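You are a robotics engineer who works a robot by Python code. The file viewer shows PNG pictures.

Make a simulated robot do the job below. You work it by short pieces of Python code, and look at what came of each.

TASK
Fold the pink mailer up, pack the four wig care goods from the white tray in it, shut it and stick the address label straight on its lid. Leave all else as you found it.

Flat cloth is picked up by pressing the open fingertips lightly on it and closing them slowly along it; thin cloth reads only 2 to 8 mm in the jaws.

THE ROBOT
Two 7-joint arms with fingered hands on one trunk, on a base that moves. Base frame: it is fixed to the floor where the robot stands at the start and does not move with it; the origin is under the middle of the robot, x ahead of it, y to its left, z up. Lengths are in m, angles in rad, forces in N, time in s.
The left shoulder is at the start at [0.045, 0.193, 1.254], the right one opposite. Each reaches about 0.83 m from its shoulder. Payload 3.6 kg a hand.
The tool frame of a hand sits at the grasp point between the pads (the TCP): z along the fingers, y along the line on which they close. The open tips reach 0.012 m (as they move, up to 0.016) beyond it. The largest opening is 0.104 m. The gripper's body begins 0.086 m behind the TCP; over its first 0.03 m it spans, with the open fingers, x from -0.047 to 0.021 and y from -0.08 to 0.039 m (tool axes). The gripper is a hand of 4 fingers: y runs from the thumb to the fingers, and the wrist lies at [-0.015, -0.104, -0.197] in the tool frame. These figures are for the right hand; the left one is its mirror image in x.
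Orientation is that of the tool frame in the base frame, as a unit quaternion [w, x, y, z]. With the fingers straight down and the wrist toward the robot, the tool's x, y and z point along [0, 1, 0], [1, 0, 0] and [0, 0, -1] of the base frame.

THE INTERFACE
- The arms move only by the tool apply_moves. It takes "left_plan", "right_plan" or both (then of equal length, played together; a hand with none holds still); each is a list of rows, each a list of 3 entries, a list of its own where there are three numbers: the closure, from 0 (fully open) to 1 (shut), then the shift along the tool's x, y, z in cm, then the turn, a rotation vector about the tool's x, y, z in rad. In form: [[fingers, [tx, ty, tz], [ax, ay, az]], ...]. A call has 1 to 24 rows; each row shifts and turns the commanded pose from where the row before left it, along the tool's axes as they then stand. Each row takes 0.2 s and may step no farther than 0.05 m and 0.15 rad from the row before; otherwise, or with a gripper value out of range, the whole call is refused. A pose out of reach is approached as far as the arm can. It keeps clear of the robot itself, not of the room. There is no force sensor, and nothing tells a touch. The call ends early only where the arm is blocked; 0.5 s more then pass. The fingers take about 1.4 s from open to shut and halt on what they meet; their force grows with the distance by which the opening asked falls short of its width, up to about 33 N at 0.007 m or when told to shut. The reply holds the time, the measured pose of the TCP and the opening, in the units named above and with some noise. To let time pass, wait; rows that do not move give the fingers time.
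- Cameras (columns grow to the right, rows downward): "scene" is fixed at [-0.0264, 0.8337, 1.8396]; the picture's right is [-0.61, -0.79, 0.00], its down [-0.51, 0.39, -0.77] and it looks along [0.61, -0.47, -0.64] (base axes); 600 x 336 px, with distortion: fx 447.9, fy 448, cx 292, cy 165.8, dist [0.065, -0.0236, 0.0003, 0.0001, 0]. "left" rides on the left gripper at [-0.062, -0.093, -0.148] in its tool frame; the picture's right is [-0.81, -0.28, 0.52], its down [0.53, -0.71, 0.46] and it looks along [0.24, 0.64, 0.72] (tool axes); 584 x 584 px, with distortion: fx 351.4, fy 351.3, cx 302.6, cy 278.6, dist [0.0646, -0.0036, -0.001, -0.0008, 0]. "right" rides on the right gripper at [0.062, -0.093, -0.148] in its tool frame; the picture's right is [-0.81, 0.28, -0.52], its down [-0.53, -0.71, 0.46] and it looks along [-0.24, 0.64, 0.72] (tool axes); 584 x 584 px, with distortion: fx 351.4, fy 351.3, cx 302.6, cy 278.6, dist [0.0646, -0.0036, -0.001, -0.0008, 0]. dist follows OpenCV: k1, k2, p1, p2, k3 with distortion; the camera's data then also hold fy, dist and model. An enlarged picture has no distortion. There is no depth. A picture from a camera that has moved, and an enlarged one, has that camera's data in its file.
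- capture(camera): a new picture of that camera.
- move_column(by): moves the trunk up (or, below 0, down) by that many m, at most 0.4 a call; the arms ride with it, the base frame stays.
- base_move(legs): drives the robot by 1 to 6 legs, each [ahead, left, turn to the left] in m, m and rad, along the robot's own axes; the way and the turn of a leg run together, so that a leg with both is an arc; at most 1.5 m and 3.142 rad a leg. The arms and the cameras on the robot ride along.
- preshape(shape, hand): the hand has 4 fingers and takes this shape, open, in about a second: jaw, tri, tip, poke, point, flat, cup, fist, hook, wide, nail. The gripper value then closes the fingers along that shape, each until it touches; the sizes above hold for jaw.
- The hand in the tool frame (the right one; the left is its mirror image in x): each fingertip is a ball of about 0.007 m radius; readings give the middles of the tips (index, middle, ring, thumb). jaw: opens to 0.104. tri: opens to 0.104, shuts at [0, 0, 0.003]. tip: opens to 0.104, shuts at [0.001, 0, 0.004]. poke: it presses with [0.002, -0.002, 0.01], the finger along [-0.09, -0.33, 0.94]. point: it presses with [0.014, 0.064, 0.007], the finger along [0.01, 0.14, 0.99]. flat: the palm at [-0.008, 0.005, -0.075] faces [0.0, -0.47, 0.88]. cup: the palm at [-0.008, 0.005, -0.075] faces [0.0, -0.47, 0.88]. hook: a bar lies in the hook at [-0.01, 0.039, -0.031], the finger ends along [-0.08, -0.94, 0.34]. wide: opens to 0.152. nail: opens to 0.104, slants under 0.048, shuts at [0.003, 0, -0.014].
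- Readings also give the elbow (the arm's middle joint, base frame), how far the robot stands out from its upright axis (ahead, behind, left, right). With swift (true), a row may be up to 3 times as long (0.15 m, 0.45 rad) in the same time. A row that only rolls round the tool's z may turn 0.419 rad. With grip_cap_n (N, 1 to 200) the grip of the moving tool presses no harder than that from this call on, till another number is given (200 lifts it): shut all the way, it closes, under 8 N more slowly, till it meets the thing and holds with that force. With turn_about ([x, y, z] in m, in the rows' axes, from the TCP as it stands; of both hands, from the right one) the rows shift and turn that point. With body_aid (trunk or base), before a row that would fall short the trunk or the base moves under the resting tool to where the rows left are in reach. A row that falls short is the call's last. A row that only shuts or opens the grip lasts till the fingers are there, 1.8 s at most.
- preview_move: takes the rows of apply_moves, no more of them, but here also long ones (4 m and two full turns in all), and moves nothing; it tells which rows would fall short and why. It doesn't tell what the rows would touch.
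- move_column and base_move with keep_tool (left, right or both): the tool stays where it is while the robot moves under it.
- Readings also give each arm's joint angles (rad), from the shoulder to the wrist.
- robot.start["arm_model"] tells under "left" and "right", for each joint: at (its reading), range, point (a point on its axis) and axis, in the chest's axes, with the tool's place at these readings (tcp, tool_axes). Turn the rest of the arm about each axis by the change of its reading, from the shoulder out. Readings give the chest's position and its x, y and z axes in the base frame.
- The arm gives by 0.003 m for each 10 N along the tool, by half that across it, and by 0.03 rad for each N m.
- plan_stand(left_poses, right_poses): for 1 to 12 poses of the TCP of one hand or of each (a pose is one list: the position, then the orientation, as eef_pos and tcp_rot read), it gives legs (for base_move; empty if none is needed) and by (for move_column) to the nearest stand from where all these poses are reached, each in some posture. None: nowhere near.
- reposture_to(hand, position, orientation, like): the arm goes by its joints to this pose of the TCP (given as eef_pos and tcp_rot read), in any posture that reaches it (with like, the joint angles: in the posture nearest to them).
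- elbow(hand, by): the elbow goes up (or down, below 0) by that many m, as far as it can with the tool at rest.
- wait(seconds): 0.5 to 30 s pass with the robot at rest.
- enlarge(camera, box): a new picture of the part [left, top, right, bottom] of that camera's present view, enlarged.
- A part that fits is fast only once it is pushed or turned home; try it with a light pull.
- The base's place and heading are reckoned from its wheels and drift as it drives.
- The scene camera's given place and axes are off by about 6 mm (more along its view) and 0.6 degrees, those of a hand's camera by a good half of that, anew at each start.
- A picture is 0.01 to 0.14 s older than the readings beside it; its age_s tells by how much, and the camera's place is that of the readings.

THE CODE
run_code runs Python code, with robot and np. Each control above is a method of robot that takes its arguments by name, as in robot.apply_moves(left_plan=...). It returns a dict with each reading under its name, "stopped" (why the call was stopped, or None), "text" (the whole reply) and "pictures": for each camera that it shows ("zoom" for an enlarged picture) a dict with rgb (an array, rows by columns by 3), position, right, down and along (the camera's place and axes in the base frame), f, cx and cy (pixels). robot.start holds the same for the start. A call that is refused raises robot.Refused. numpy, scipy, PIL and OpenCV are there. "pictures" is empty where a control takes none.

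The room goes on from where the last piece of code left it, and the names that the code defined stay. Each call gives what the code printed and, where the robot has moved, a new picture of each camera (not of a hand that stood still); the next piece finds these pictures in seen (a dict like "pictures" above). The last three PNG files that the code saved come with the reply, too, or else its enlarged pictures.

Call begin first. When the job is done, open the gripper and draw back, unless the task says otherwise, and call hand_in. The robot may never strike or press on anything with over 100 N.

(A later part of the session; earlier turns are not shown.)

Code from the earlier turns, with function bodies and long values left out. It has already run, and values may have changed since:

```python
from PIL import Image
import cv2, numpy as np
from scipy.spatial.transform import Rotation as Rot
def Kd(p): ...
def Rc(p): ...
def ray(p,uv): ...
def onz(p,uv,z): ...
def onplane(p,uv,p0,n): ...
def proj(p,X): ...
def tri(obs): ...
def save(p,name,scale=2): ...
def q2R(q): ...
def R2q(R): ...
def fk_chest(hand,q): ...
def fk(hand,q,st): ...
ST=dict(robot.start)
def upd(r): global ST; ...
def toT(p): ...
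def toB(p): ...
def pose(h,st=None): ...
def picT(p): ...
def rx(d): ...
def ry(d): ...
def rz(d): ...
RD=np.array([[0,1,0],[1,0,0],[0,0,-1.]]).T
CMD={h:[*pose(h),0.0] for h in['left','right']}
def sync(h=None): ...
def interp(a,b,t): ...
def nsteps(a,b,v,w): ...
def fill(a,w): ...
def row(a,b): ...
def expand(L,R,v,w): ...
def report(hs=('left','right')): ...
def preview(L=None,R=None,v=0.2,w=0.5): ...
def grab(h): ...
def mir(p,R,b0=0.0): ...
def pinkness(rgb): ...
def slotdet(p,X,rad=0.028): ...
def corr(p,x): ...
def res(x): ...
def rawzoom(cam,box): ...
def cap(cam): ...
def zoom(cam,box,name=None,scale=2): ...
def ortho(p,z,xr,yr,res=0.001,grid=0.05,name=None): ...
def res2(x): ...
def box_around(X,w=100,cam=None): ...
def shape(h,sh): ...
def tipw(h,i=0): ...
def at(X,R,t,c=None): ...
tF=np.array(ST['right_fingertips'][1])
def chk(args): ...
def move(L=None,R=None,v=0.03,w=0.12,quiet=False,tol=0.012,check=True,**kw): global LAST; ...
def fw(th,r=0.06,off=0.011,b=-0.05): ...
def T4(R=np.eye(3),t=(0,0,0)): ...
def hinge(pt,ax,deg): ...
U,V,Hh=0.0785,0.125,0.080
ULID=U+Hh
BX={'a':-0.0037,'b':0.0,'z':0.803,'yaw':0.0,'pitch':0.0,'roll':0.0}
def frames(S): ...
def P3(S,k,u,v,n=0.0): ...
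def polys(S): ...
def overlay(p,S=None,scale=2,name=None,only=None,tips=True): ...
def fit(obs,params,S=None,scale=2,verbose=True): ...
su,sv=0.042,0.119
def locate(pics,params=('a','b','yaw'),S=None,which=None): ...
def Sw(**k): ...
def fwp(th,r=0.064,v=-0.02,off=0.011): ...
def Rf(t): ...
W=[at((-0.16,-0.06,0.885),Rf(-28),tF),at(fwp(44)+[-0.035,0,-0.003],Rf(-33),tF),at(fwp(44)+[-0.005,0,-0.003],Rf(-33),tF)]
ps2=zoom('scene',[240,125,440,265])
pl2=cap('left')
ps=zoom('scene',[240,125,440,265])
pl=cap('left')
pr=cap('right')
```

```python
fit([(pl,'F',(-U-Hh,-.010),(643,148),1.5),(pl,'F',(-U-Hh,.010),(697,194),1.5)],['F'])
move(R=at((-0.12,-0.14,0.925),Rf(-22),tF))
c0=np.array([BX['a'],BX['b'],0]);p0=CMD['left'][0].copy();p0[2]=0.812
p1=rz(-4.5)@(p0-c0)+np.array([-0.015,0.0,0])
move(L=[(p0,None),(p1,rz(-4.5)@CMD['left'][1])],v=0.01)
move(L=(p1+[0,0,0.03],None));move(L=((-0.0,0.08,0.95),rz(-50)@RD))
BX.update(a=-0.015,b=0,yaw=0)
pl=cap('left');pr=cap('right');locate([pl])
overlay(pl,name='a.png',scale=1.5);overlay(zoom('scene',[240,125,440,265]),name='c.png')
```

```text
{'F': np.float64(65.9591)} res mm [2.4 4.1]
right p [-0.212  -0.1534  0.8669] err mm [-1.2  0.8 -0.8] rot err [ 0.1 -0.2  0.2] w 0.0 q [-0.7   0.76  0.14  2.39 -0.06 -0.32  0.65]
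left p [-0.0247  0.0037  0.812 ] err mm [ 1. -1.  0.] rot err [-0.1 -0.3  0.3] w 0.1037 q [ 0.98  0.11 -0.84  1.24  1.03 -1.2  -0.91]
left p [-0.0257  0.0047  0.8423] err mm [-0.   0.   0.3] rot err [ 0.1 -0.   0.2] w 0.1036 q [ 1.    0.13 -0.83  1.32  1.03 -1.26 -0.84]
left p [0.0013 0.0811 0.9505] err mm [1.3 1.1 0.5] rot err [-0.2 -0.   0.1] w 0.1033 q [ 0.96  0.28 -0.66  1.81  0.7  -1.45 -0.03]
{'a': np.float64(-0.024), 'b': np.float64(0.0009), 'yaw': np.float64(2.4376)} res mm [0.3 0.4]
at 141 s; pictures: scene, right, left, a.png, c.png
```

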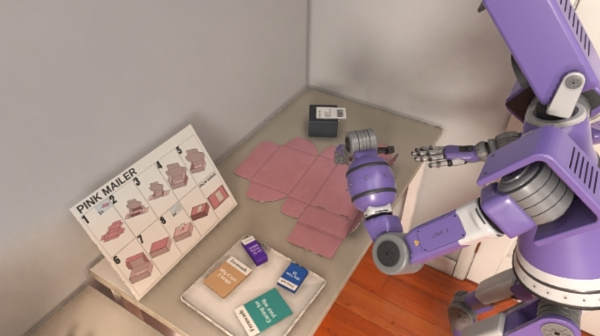

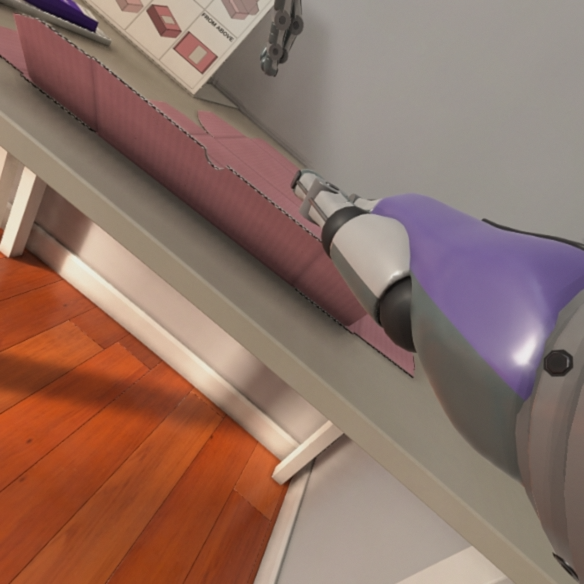

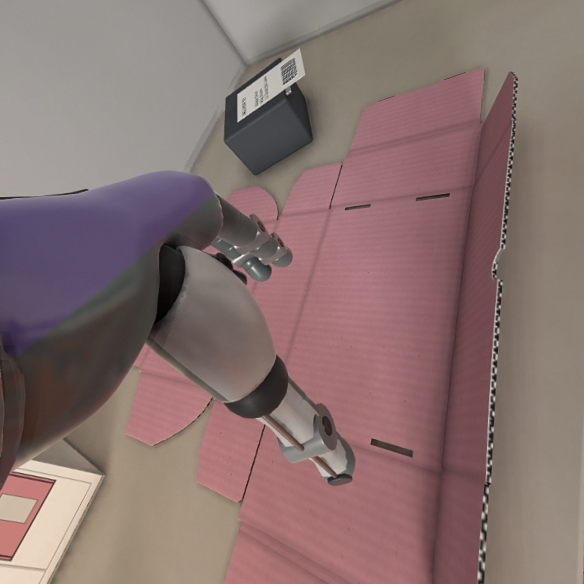

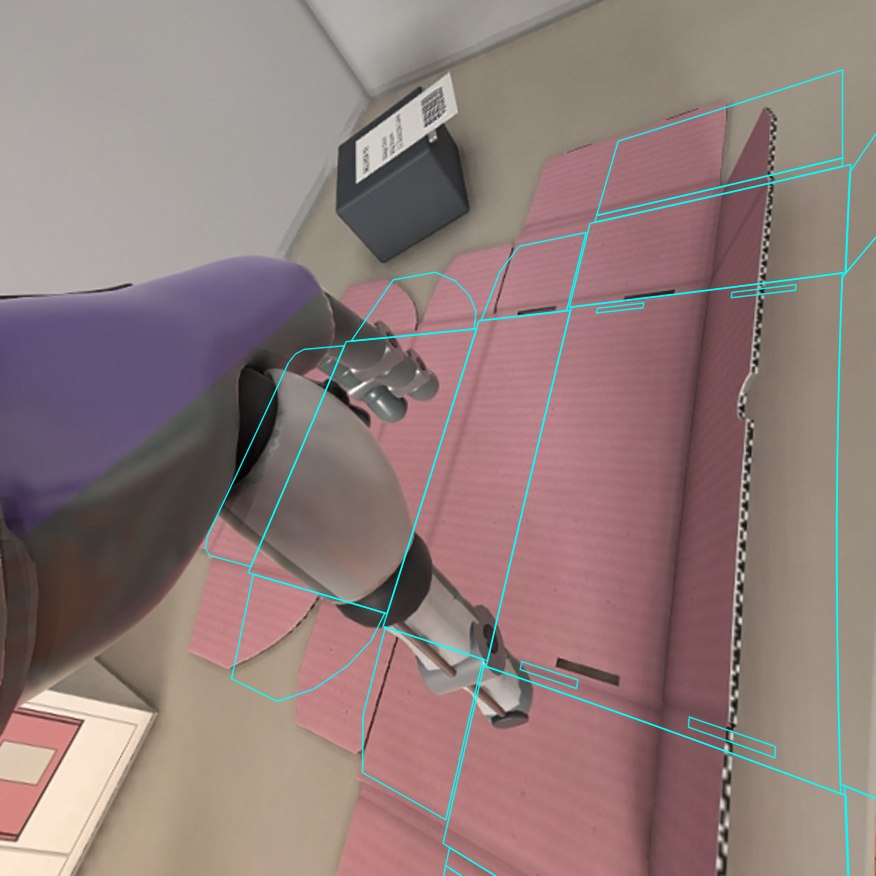

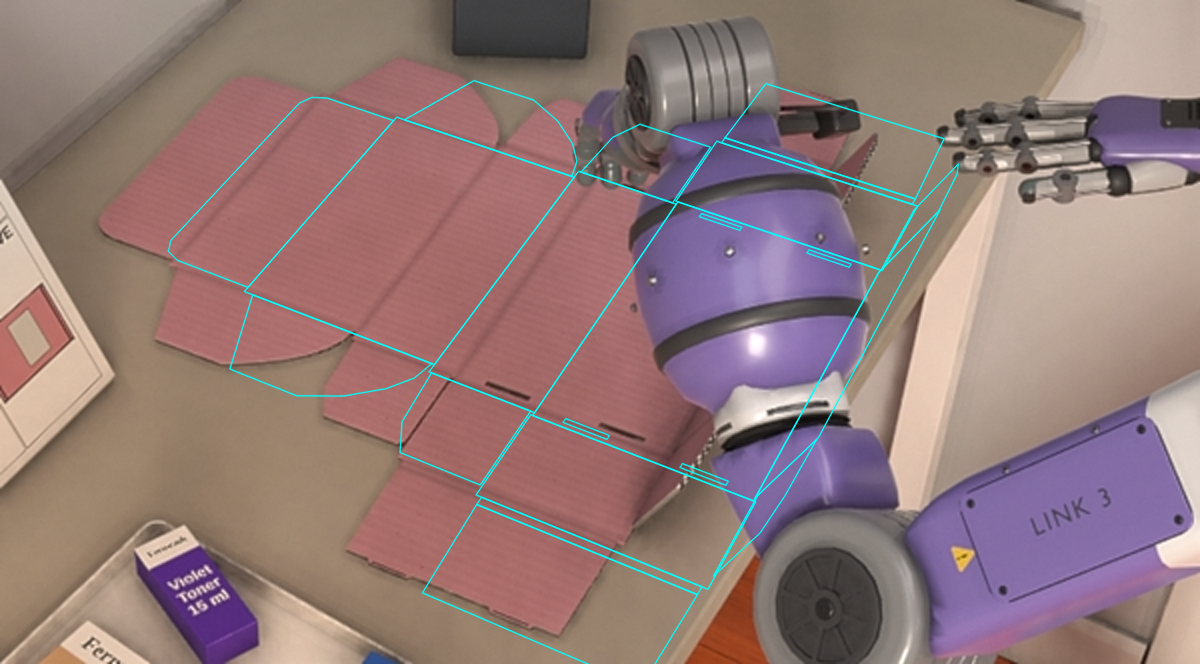

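```python
BX.update(a=0.042,b=-0.004,yaw=4.0);locate([pl])
shape('left','wide');print(ST['left_fingertips'])
Rw=rz(-86)@RD@rx(-1.4)
move(L=[((0.03,0.03,0.90),Rw),((0.035,0.0,0.82),Rw)])
for z in [0.804,0.802,0.800,0.798,0.796,0.794,0.792]:
    move(L=((0.035,0.0,z),Rw),v=0.01,quiet=True)
    print(z,pose('left')[0],[float(np.round(tipw('left',i)[2],4)) for i in range(4)],ST['left_width'],np.round(np.degrees(Rot.from_matrix(pose('left')[1]@Rw.T).as_rotvec()),2))
```

```text
{'a': np.float64(0.04), 'b': np.float64(-0.0033), 'yaw': np.float64(2.8227)} res mm [0.5 0.2 0.6]
[[-0.0056, 0.0821, -0.014], [0.0103, 0.081, -0.012], [0.0275, 0.0785, -0.0132], [-0.0022, -0.0827, -0.0135]]
left p [0.0347 0.0003 0.8217] err mm [-0.3  0.3  1.7] rot err [ 0.   0.2 -0. ] w 0.1518 q [ 1.13 -0.01 -0.77  0.89  1.09 -1.16 -1.04]
0.804 [ 0.0357 -0.0001  0.8063] [0.8223, 0.8211, 0.8248, 0.8186] 0.1518 [0.   0.08 0.07]
0.802 [ 0.0357 -0.0008  0.8046] [0.8206, 0.8194, 0.8231, 0.8169] 0.1518 [0.   0.08 0.07]
0.8 [ 0.0369 -0.      0.8006] [0.8166, 0.8154, 0.8191, 0.8129] 0.1518 [0.   0.08 0.07]
0.798 [ 0.0364 -0.0001  0.7987] [0.8147, 0.8135, 0.8172, 0.811] 0.1518 [0.   0.08 0.07]
0.796 [ 0.0356 -0.0006  0.7966] [0.8126, 0.8114, 0.8151, 0.8094] 0.1518 [0.   0.08 0.07]
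0.794 [0.0356 0.0003 0.7955] [0.8112, 0.81, 0.8138, 0.8091] 0.1518 [ 0.21 -0.07 -0.04]
0.792 [0.0356 0.0001 0.795 ] [0.8103, 0.8092, 0.8129, 0.8085] 0.1516 [0.46 0.01 0.07]
at 148 s; pictures: scene, left
```

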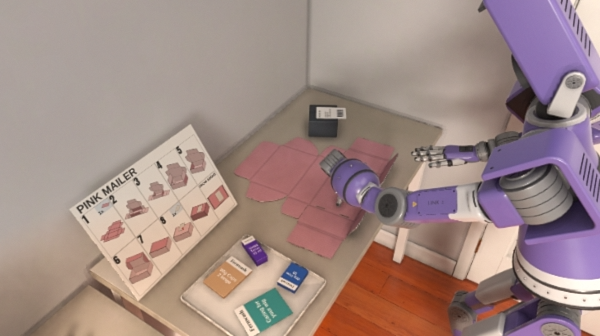

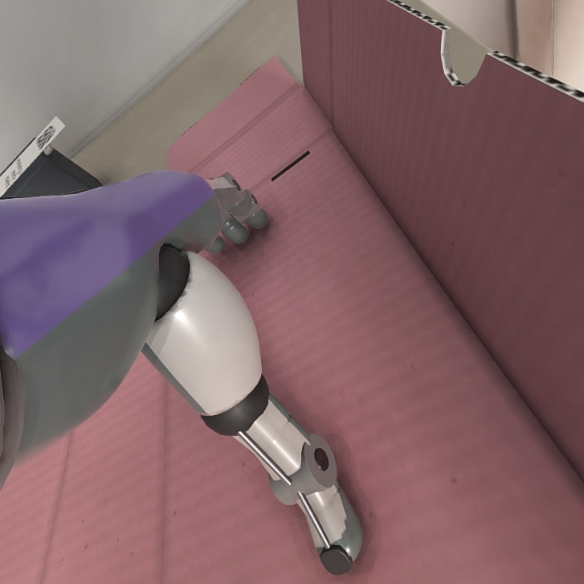

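```python
c0=np.array([BX['a'],BX['b'],0]);p0=CMD['left'][0].copy();p0[2]=0.793
p1=rz(-2.8)@(p0-c0)+np.array([-0.02,0.0,0])
move(L=[(p0,None),(p1,rz(-2.8)@CMD['left'][1])],v=0.01)
move(L=(p1+[0,0,0.03],None));move(L=((-0.04,0.08,0.95),rz(-50)@RD))
BX.update(a=-0.02,b=0,yaw=0)
pl=cap('left');pr=cap('right');locate([pl])
overlay(pl,name='a.png',scale=1.5);overlay(zoom('scene',[240,125,440,265]),name='c.png')
```

```text
left p [-0.024   0.0034  0.7954] err mm [ 0.9 -0.1  2.4] rot err [ 0.2 -0.1 -0.2] w 0.1517 q [ 1.    0.12 -0.9   1.17  1.09 -1.12 -0.94]
left p [-0.0239  0.0022  0.8238] err mm [ 1.  -1.4  0.8] rot err [-0.1 -0.1  0.2] w 0.1517 q [ 1.01  0.14 -0.89  1.26  1.09 -1.17 -0.87]
left p [-0.0404  0.0807  0.9494] err mm [-0.4  0.7 -0.6] rot err [-0.2  0.1  0.1] w 0.1517 q [ 0.92  0.36 -0.72  1.97  0.7  -1.46  0.09]
{'a': np.float64(-0.013), 'b': np.float64(-0.0019), 'yaw': np.float64(-1.1291)} res mm [0.9 5.9]
at 153 s; pictures: scene, left, a.png, c.png
```

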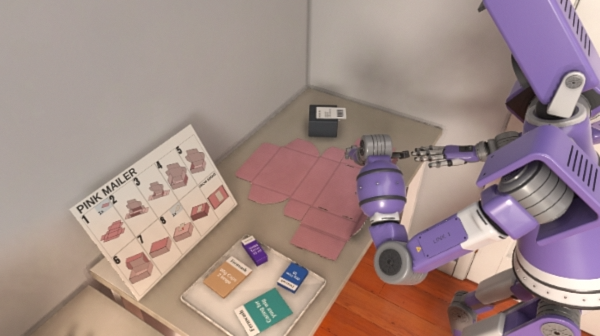

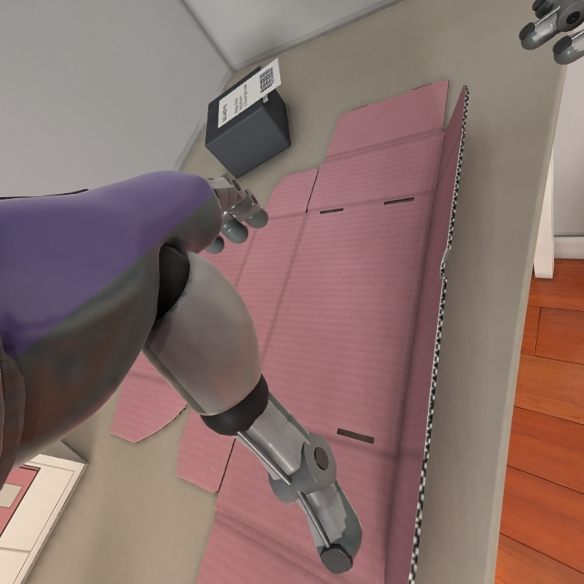

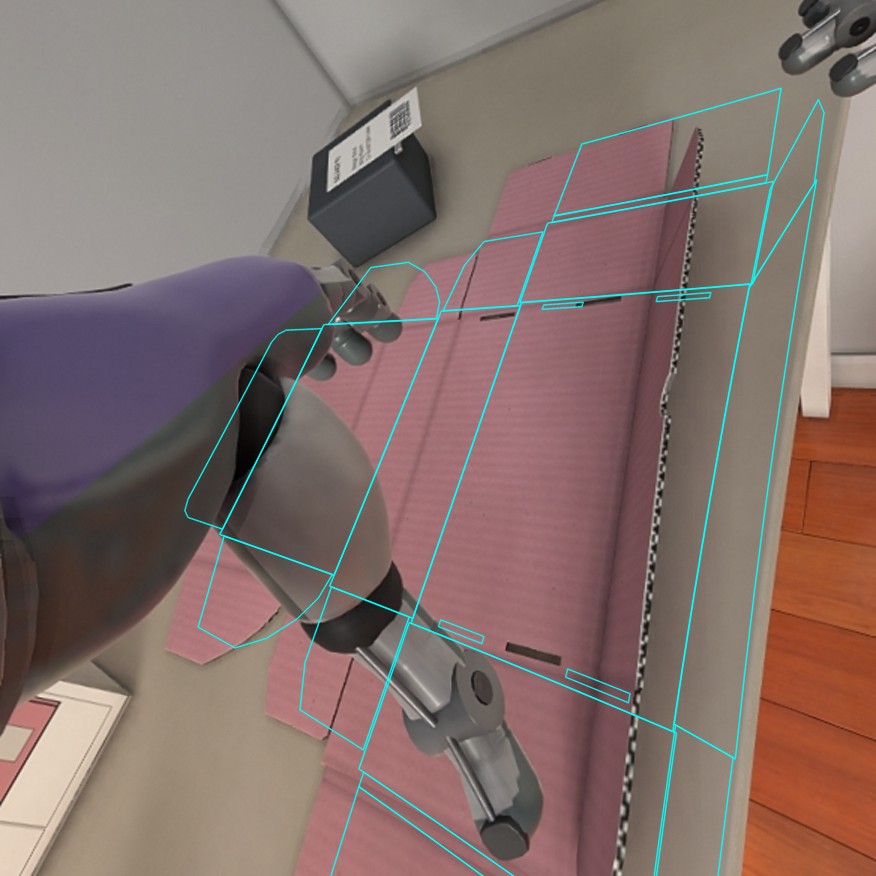

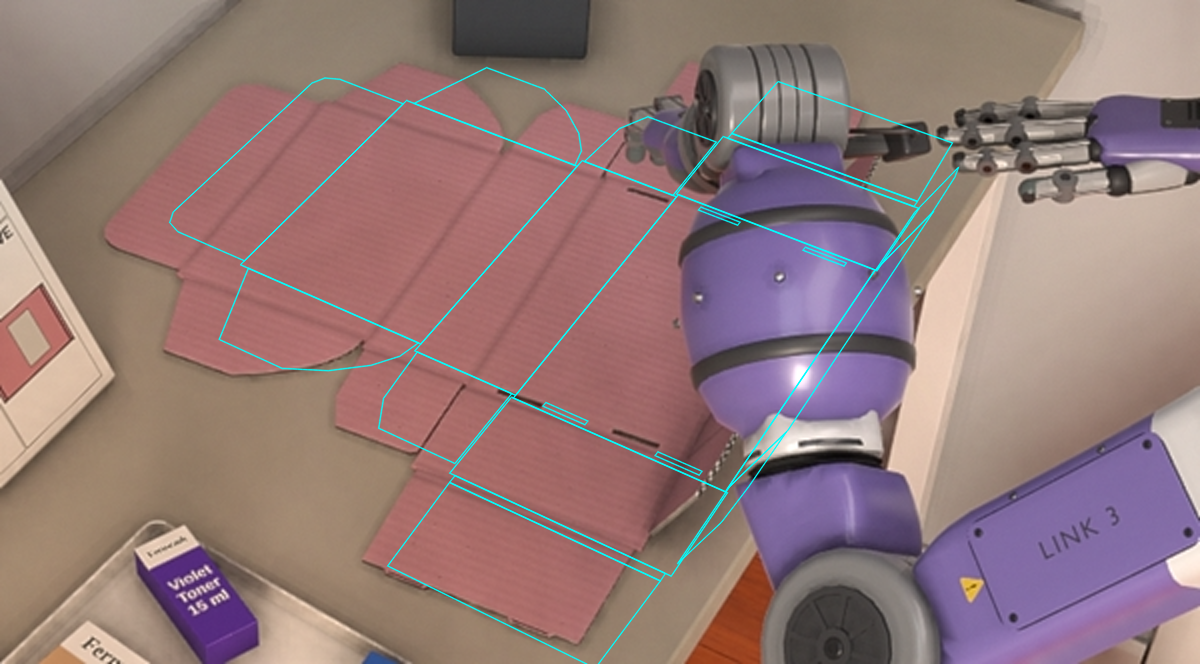

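```python
BX.update(a=0.031,b=-0.004,yaw=2.0);locate([pl])
Rw=rz(-88.8)@RD@rx(-0.3)
move(L=[((0.0,0.02,0.90),Rw),((-0.01,0.0,0.806),Rw)],quiet=True)
move(L=((-0.094,0.0,0.806),Rw),v=0.01)
move(L=[((-0.08,0.0,0.83),Rw),((-0.07,0.0,0.90),Rw),((-0.06,0.08,0.95),rz(-50)@RD)])
BX.update(a=-0.02,b=-0.004,yaw=0)
pl=cap('left');locate([pl])
overlay(pl,name='a.png',scale=1.5);overlay(zoom('scene',[240,125,440,265]),name='c.png')
```

```text
{'a': np.float64(0.0323), 'b': np.float64(-0.0013), 'yaw': np.float64(3.6944)} res mm [0.8 0.4 0.1]
left p [-0.0924  0.0004  0.8059] err mm [ 1.6  0.4 -0.1] rot err [-0.2  0.1 -0.2] w 0.1519 q [ 0.87  0.22 -0.96  1.53  0.97 -1.16 -0.7 ]
left p [-0.0594  0.0784  0.952 ] err mm [ 0.6 -1.6  2. ] rot err [-0.1 -0.   0.2] w 0.1519 q [ 0.89  0.38 -0.74  2.05  0.67 -1.49  0.14]
{'a': np.float64(-0.0171), 'b': np.float64(-0.005), 'yaw': np.float64(-0.7646)} res mm [0.8 0.9 0.6 0.4]
at 160 s; pictures: scene, left, a.png, c.png
```

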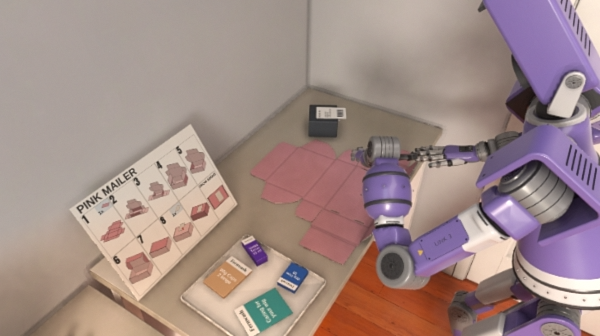

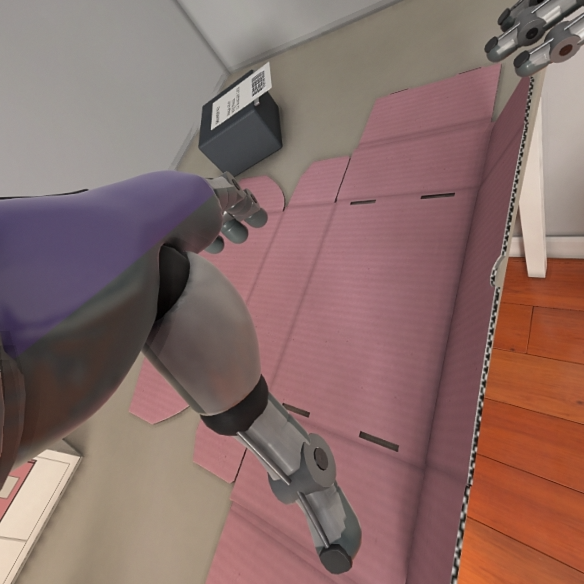

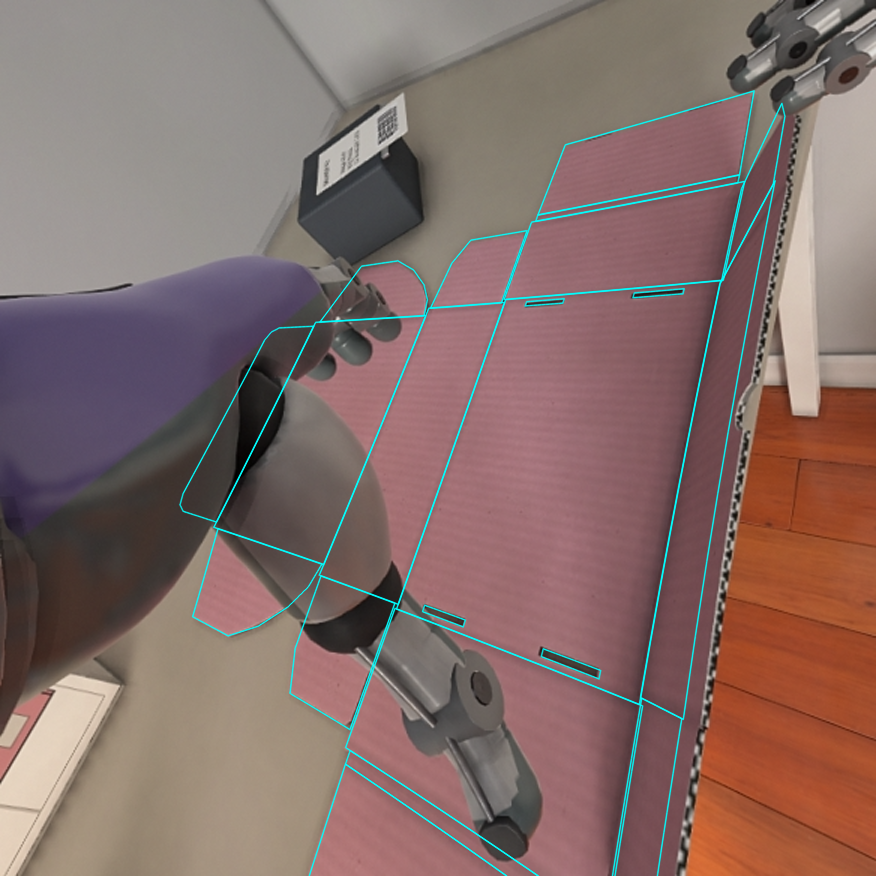

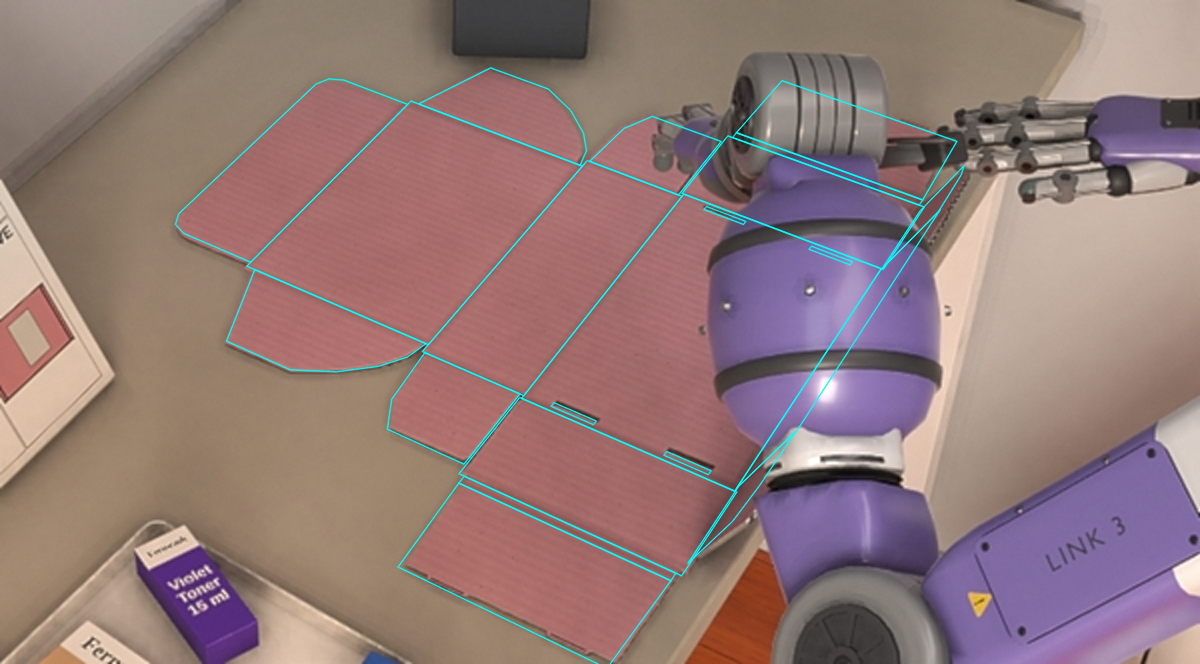

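```python
def edgefit(p,pts,scale):
    pass
z1=zoom('left',[440,200,584,344],'a.png',scale=1)
upd(robot.wait(seconds=10))
z2=zoom('left',[440,200,584,344])
o=[overlay(z,Sw(F=60),scale=1) for z in(z1,z2)]
Image.fromarray(np.hstack(o)).save('a.png')
```

```text
at 170 s; pictures: scene, a.png
```

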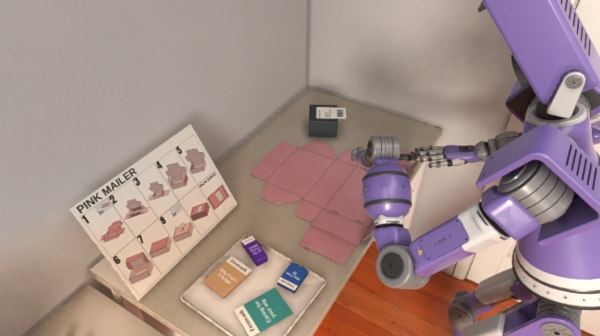

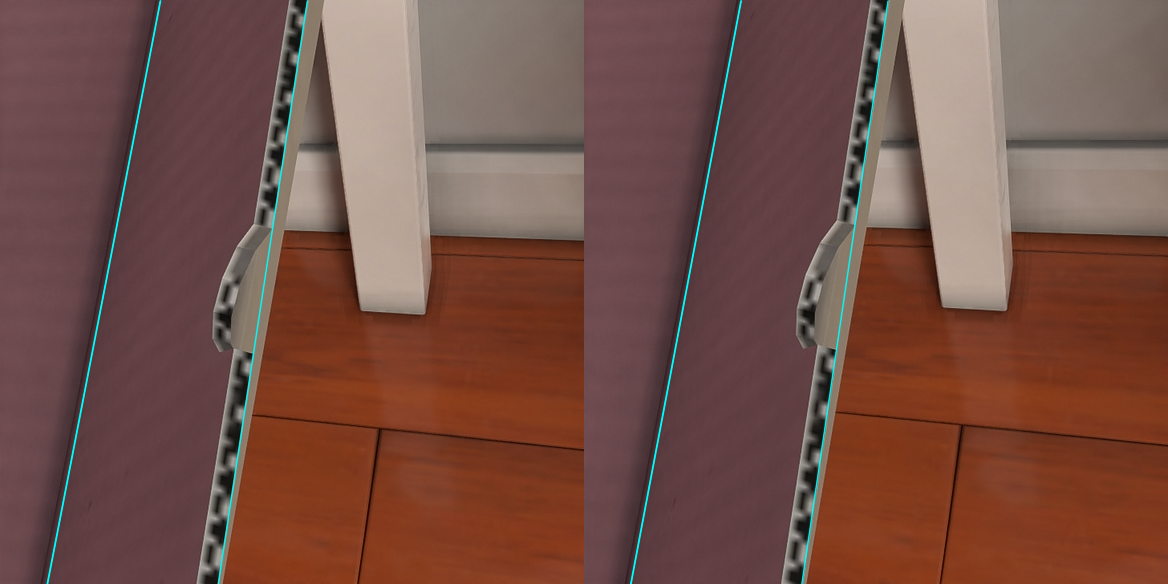

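```python
BX['F']=61
move(L=[((0.0,0.02,0.90),Rw),((0.018,-0.005,0.81),Rw)],quiet=True)
move(L=((0.018,-0.005,0.789),Rw),v=0.01)
def Rf(t): return rz(8)@ry(t)@RD
W=[at((-0.16,-0.07,0.895),Rf(-26),tF),at(fwp(60,v=-0.01,r=0.066)+[-0.022,0,0.002],Rf(-30),tF),at(fwp(60,v=-0.01,r=0.066)+[-0.003,0,0.0],Rf(-30),tF)]
print(preview(R=W))
```

```text
left p [ 0.019  -0.0066  0.7953] err mm [ 1.  -1.6  6.3] rot err [-0.5 -0.2 -0.1] w 0.152 q [ 1.12 -0.02 -0.86  0.84  1.15 -1.09 -1.11]
every row is in reach
right fingertips at the last pose, as now bent (base frame): [[0.551, -0.049, 0.85], [0.572, -0.064, 0.854], [0.573, -0.087, 0.854], [0.498, -0.046, 0.854]]
at 173 s; pictures: scene, left
```

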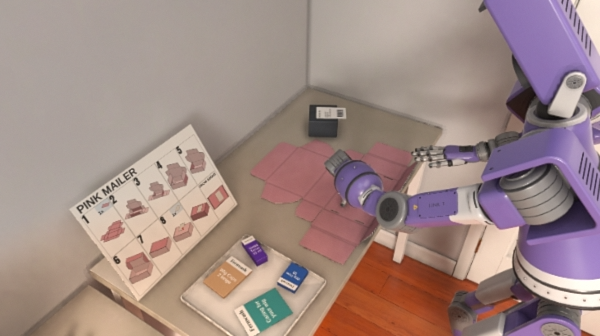

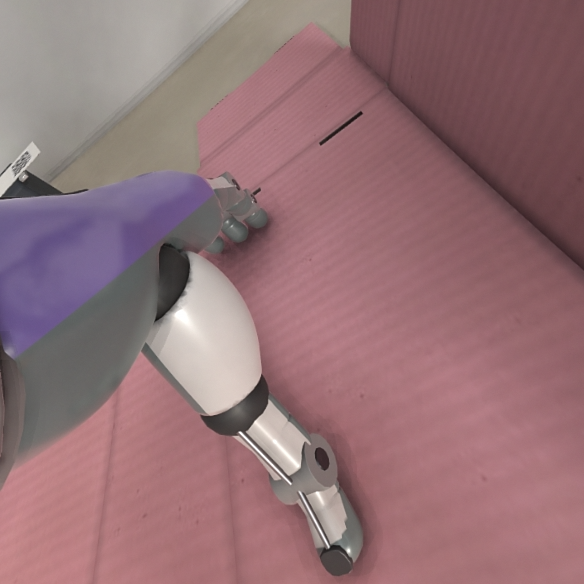

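```python
vv=-0.025
W=[at((-0.16,-0.07,0.895),Rf(-26),tF),at(fwp(60,v=vv,r=0.066)+[-0.022,0,0.002],Rf(-30),tF),at(fwp(60,v=vv,r=0.066)+[-0.003,0,0.0],Rf(-30),tF)]
move(R=W,v=0.02,quiet=True)
move(R=[at(fwp(t,v=vv,r=0.066),Rf(-30+max(0,t-75)*0.3),tF) for t in (76,92,107,122)],v=0.03,w=0.14)
pl1=cap('left');ps1=zoom('scene',[240,125,440,265])
move(R=[at((-0.11,-0.03,0.875),Rf(-22),tF),at((-0.14,-0.05,0.89),Rf(-22),tF)],v=0.03)
upd(robot.wait(seconds=1))
pl2=cap('left');ps2=zoom('scene',[240,125,440,265])
Image.fromarray(np.hstack([overlay(pl1,Sw(F=122),1.5),overlay(pl2,Sw(F=88),1.5)])).save('a.png')
Image.fromarray(np.vstack([overlay(ps1,Sw(F=122)),overlay(ps2,Sw(F=88))])).save('c.png')
```

```text
right p [-0.17   -0.0308  0.8174] err mm [-2.4  2.3 -0.1] rot err [-0.  -0.3  0. ] w 0.0 q [-0.11  0.57 -0.54  2.28 -0.44 -0.88  0.84]
right p [-0.2338 -0.0533  0.8327] err mm [-2.  -0.3  0. ] rot err [ 0.  -0.1  0.1] w 0.0 q [-0.48  0.59 -0.41  2.36 -0.78 -0.63  1.04]
at 180 s; pictures: scene, right, a.png, c.png
```

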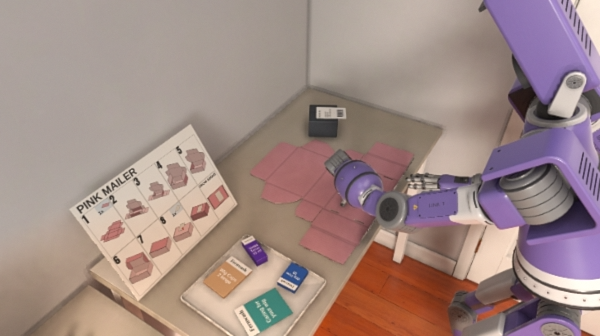

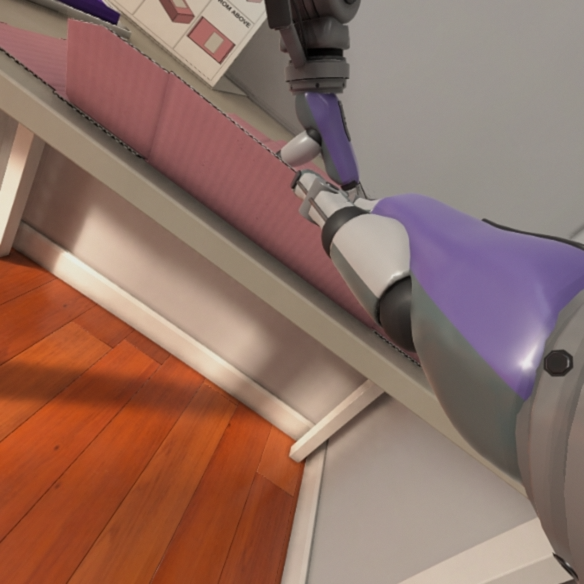

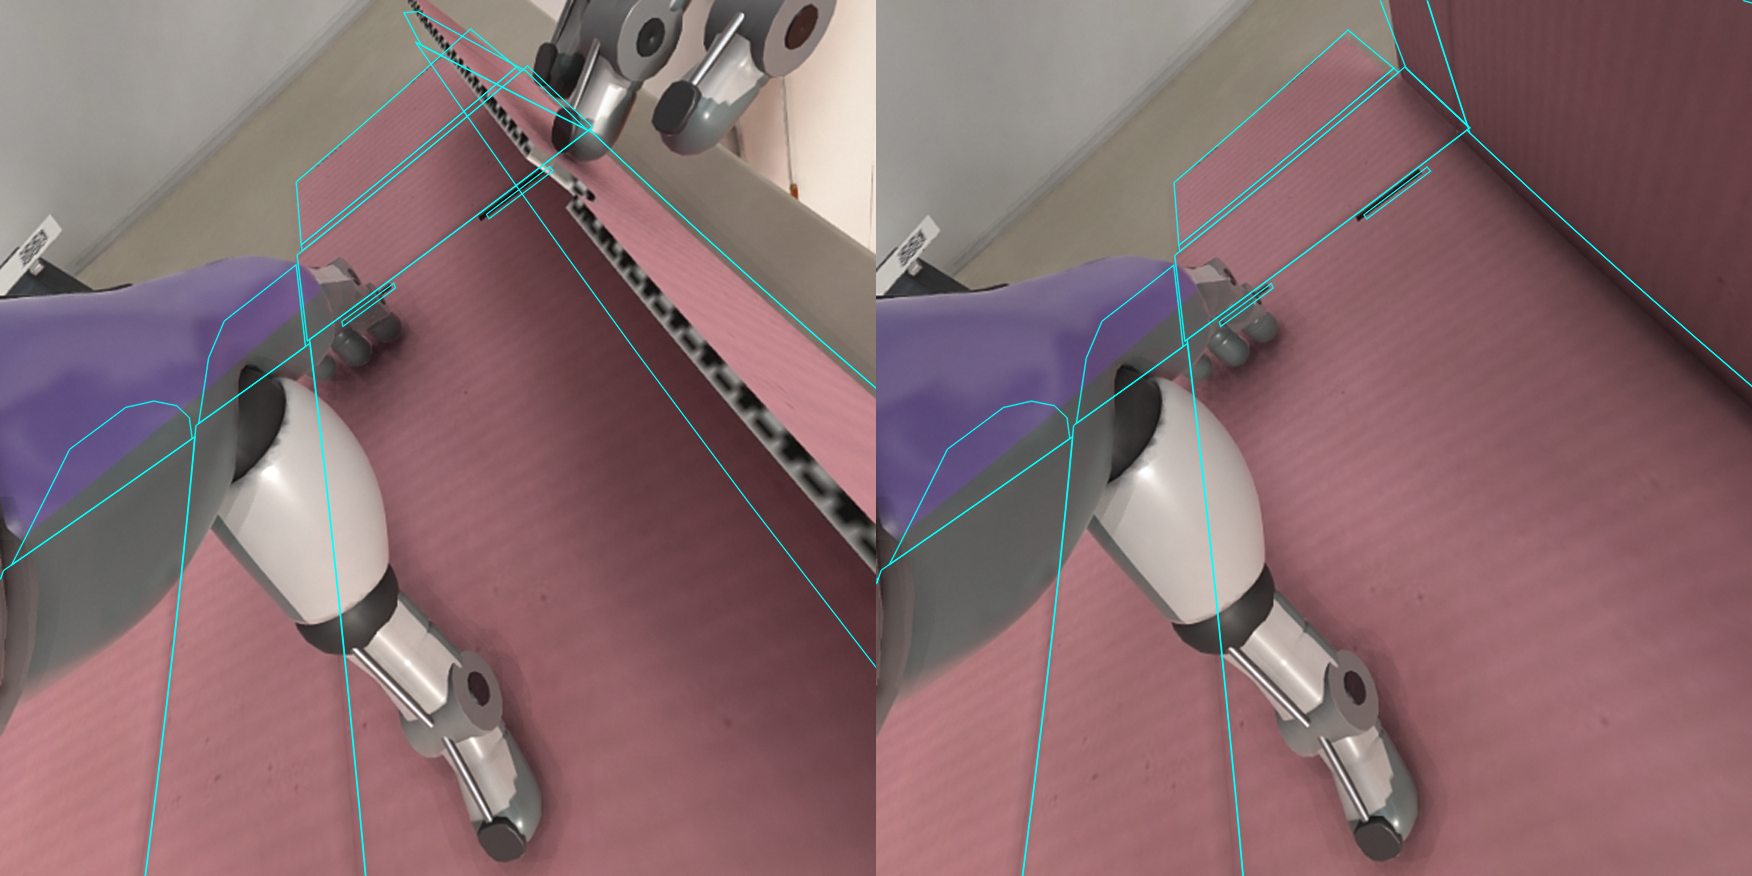

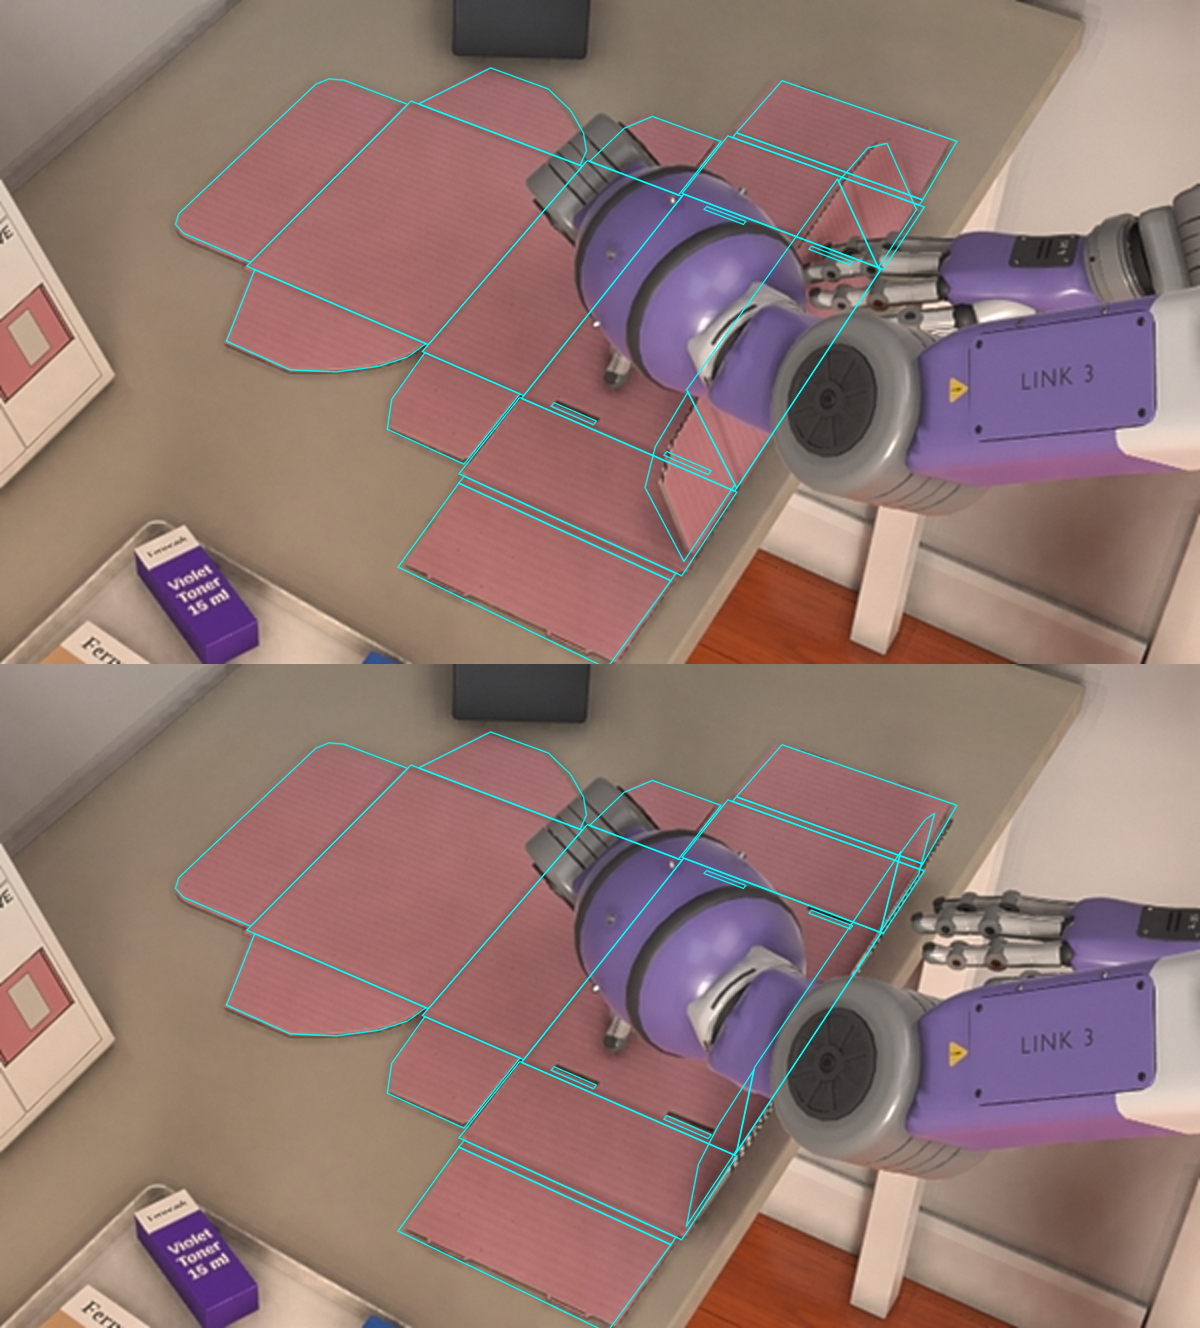

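```python
S1=Sw(F=114);fit([(pl1,'F',(-U-Hh,-.010),(527,152),1.5),(pl1,'F',(-U-Hh,.010),(567,206),1.5)],['F'],S1)
pr=cap('right')
Image.fromarray(np.hstack([overlay(pr,Sw(F=74),1.5,only=['F','eFL']),overlay(pr,Sw(F=80),1.5,only=['F','eFL'])])).save('b.png')
def foldF(seq,r=0.066):
    move(R=[at(fwp(seq[0],v=vv,r=r)+[-0.003,0,0.0],Rf(-28),tF)],v=0.02,quiet=True)
    move(R=[at(fwp(t,v=vv,r=r),Rf(-28+max(0,t-75)*0.3),tF) for t in seq[1:]],v=0.03,w=0.14)
    p1=cap('left')
    move(R=[at((-0.09,-0.03,0.875),Rf(-22),tF),at((-0.14,-0.05,0.89),Rf(-22),tF)],v=0.03,quiet=True)
    upd(robot.wait(seconds=1))
    return p1,cap('left'),zoom('scene',[240,125,440,265])
pl1,pl2,ps2=foldF([72,88,104,120,135])
Image.fromarray(np.hstack([overlay(pl1,Sw(F=128),1.5),overlay(pl2,Sw(F=86),1.5)])).save('a.png')
overlay(ps2,Sw(F=86),name='c.png')
```

```text
{'F': np.float64(116.5141)} res mm [4.5 3.5]
right p [-0.162  -0.0337  0.8206] err mm [-3.3  0.2  0.2] rot err [-0.  -0.3 -0.2] w 0.0 q [-0.    0.58 -0.56  2.3  -0.26 -1.03  0.76]
at 185 s; pictures: scene, b.png, a.png, c.png
```

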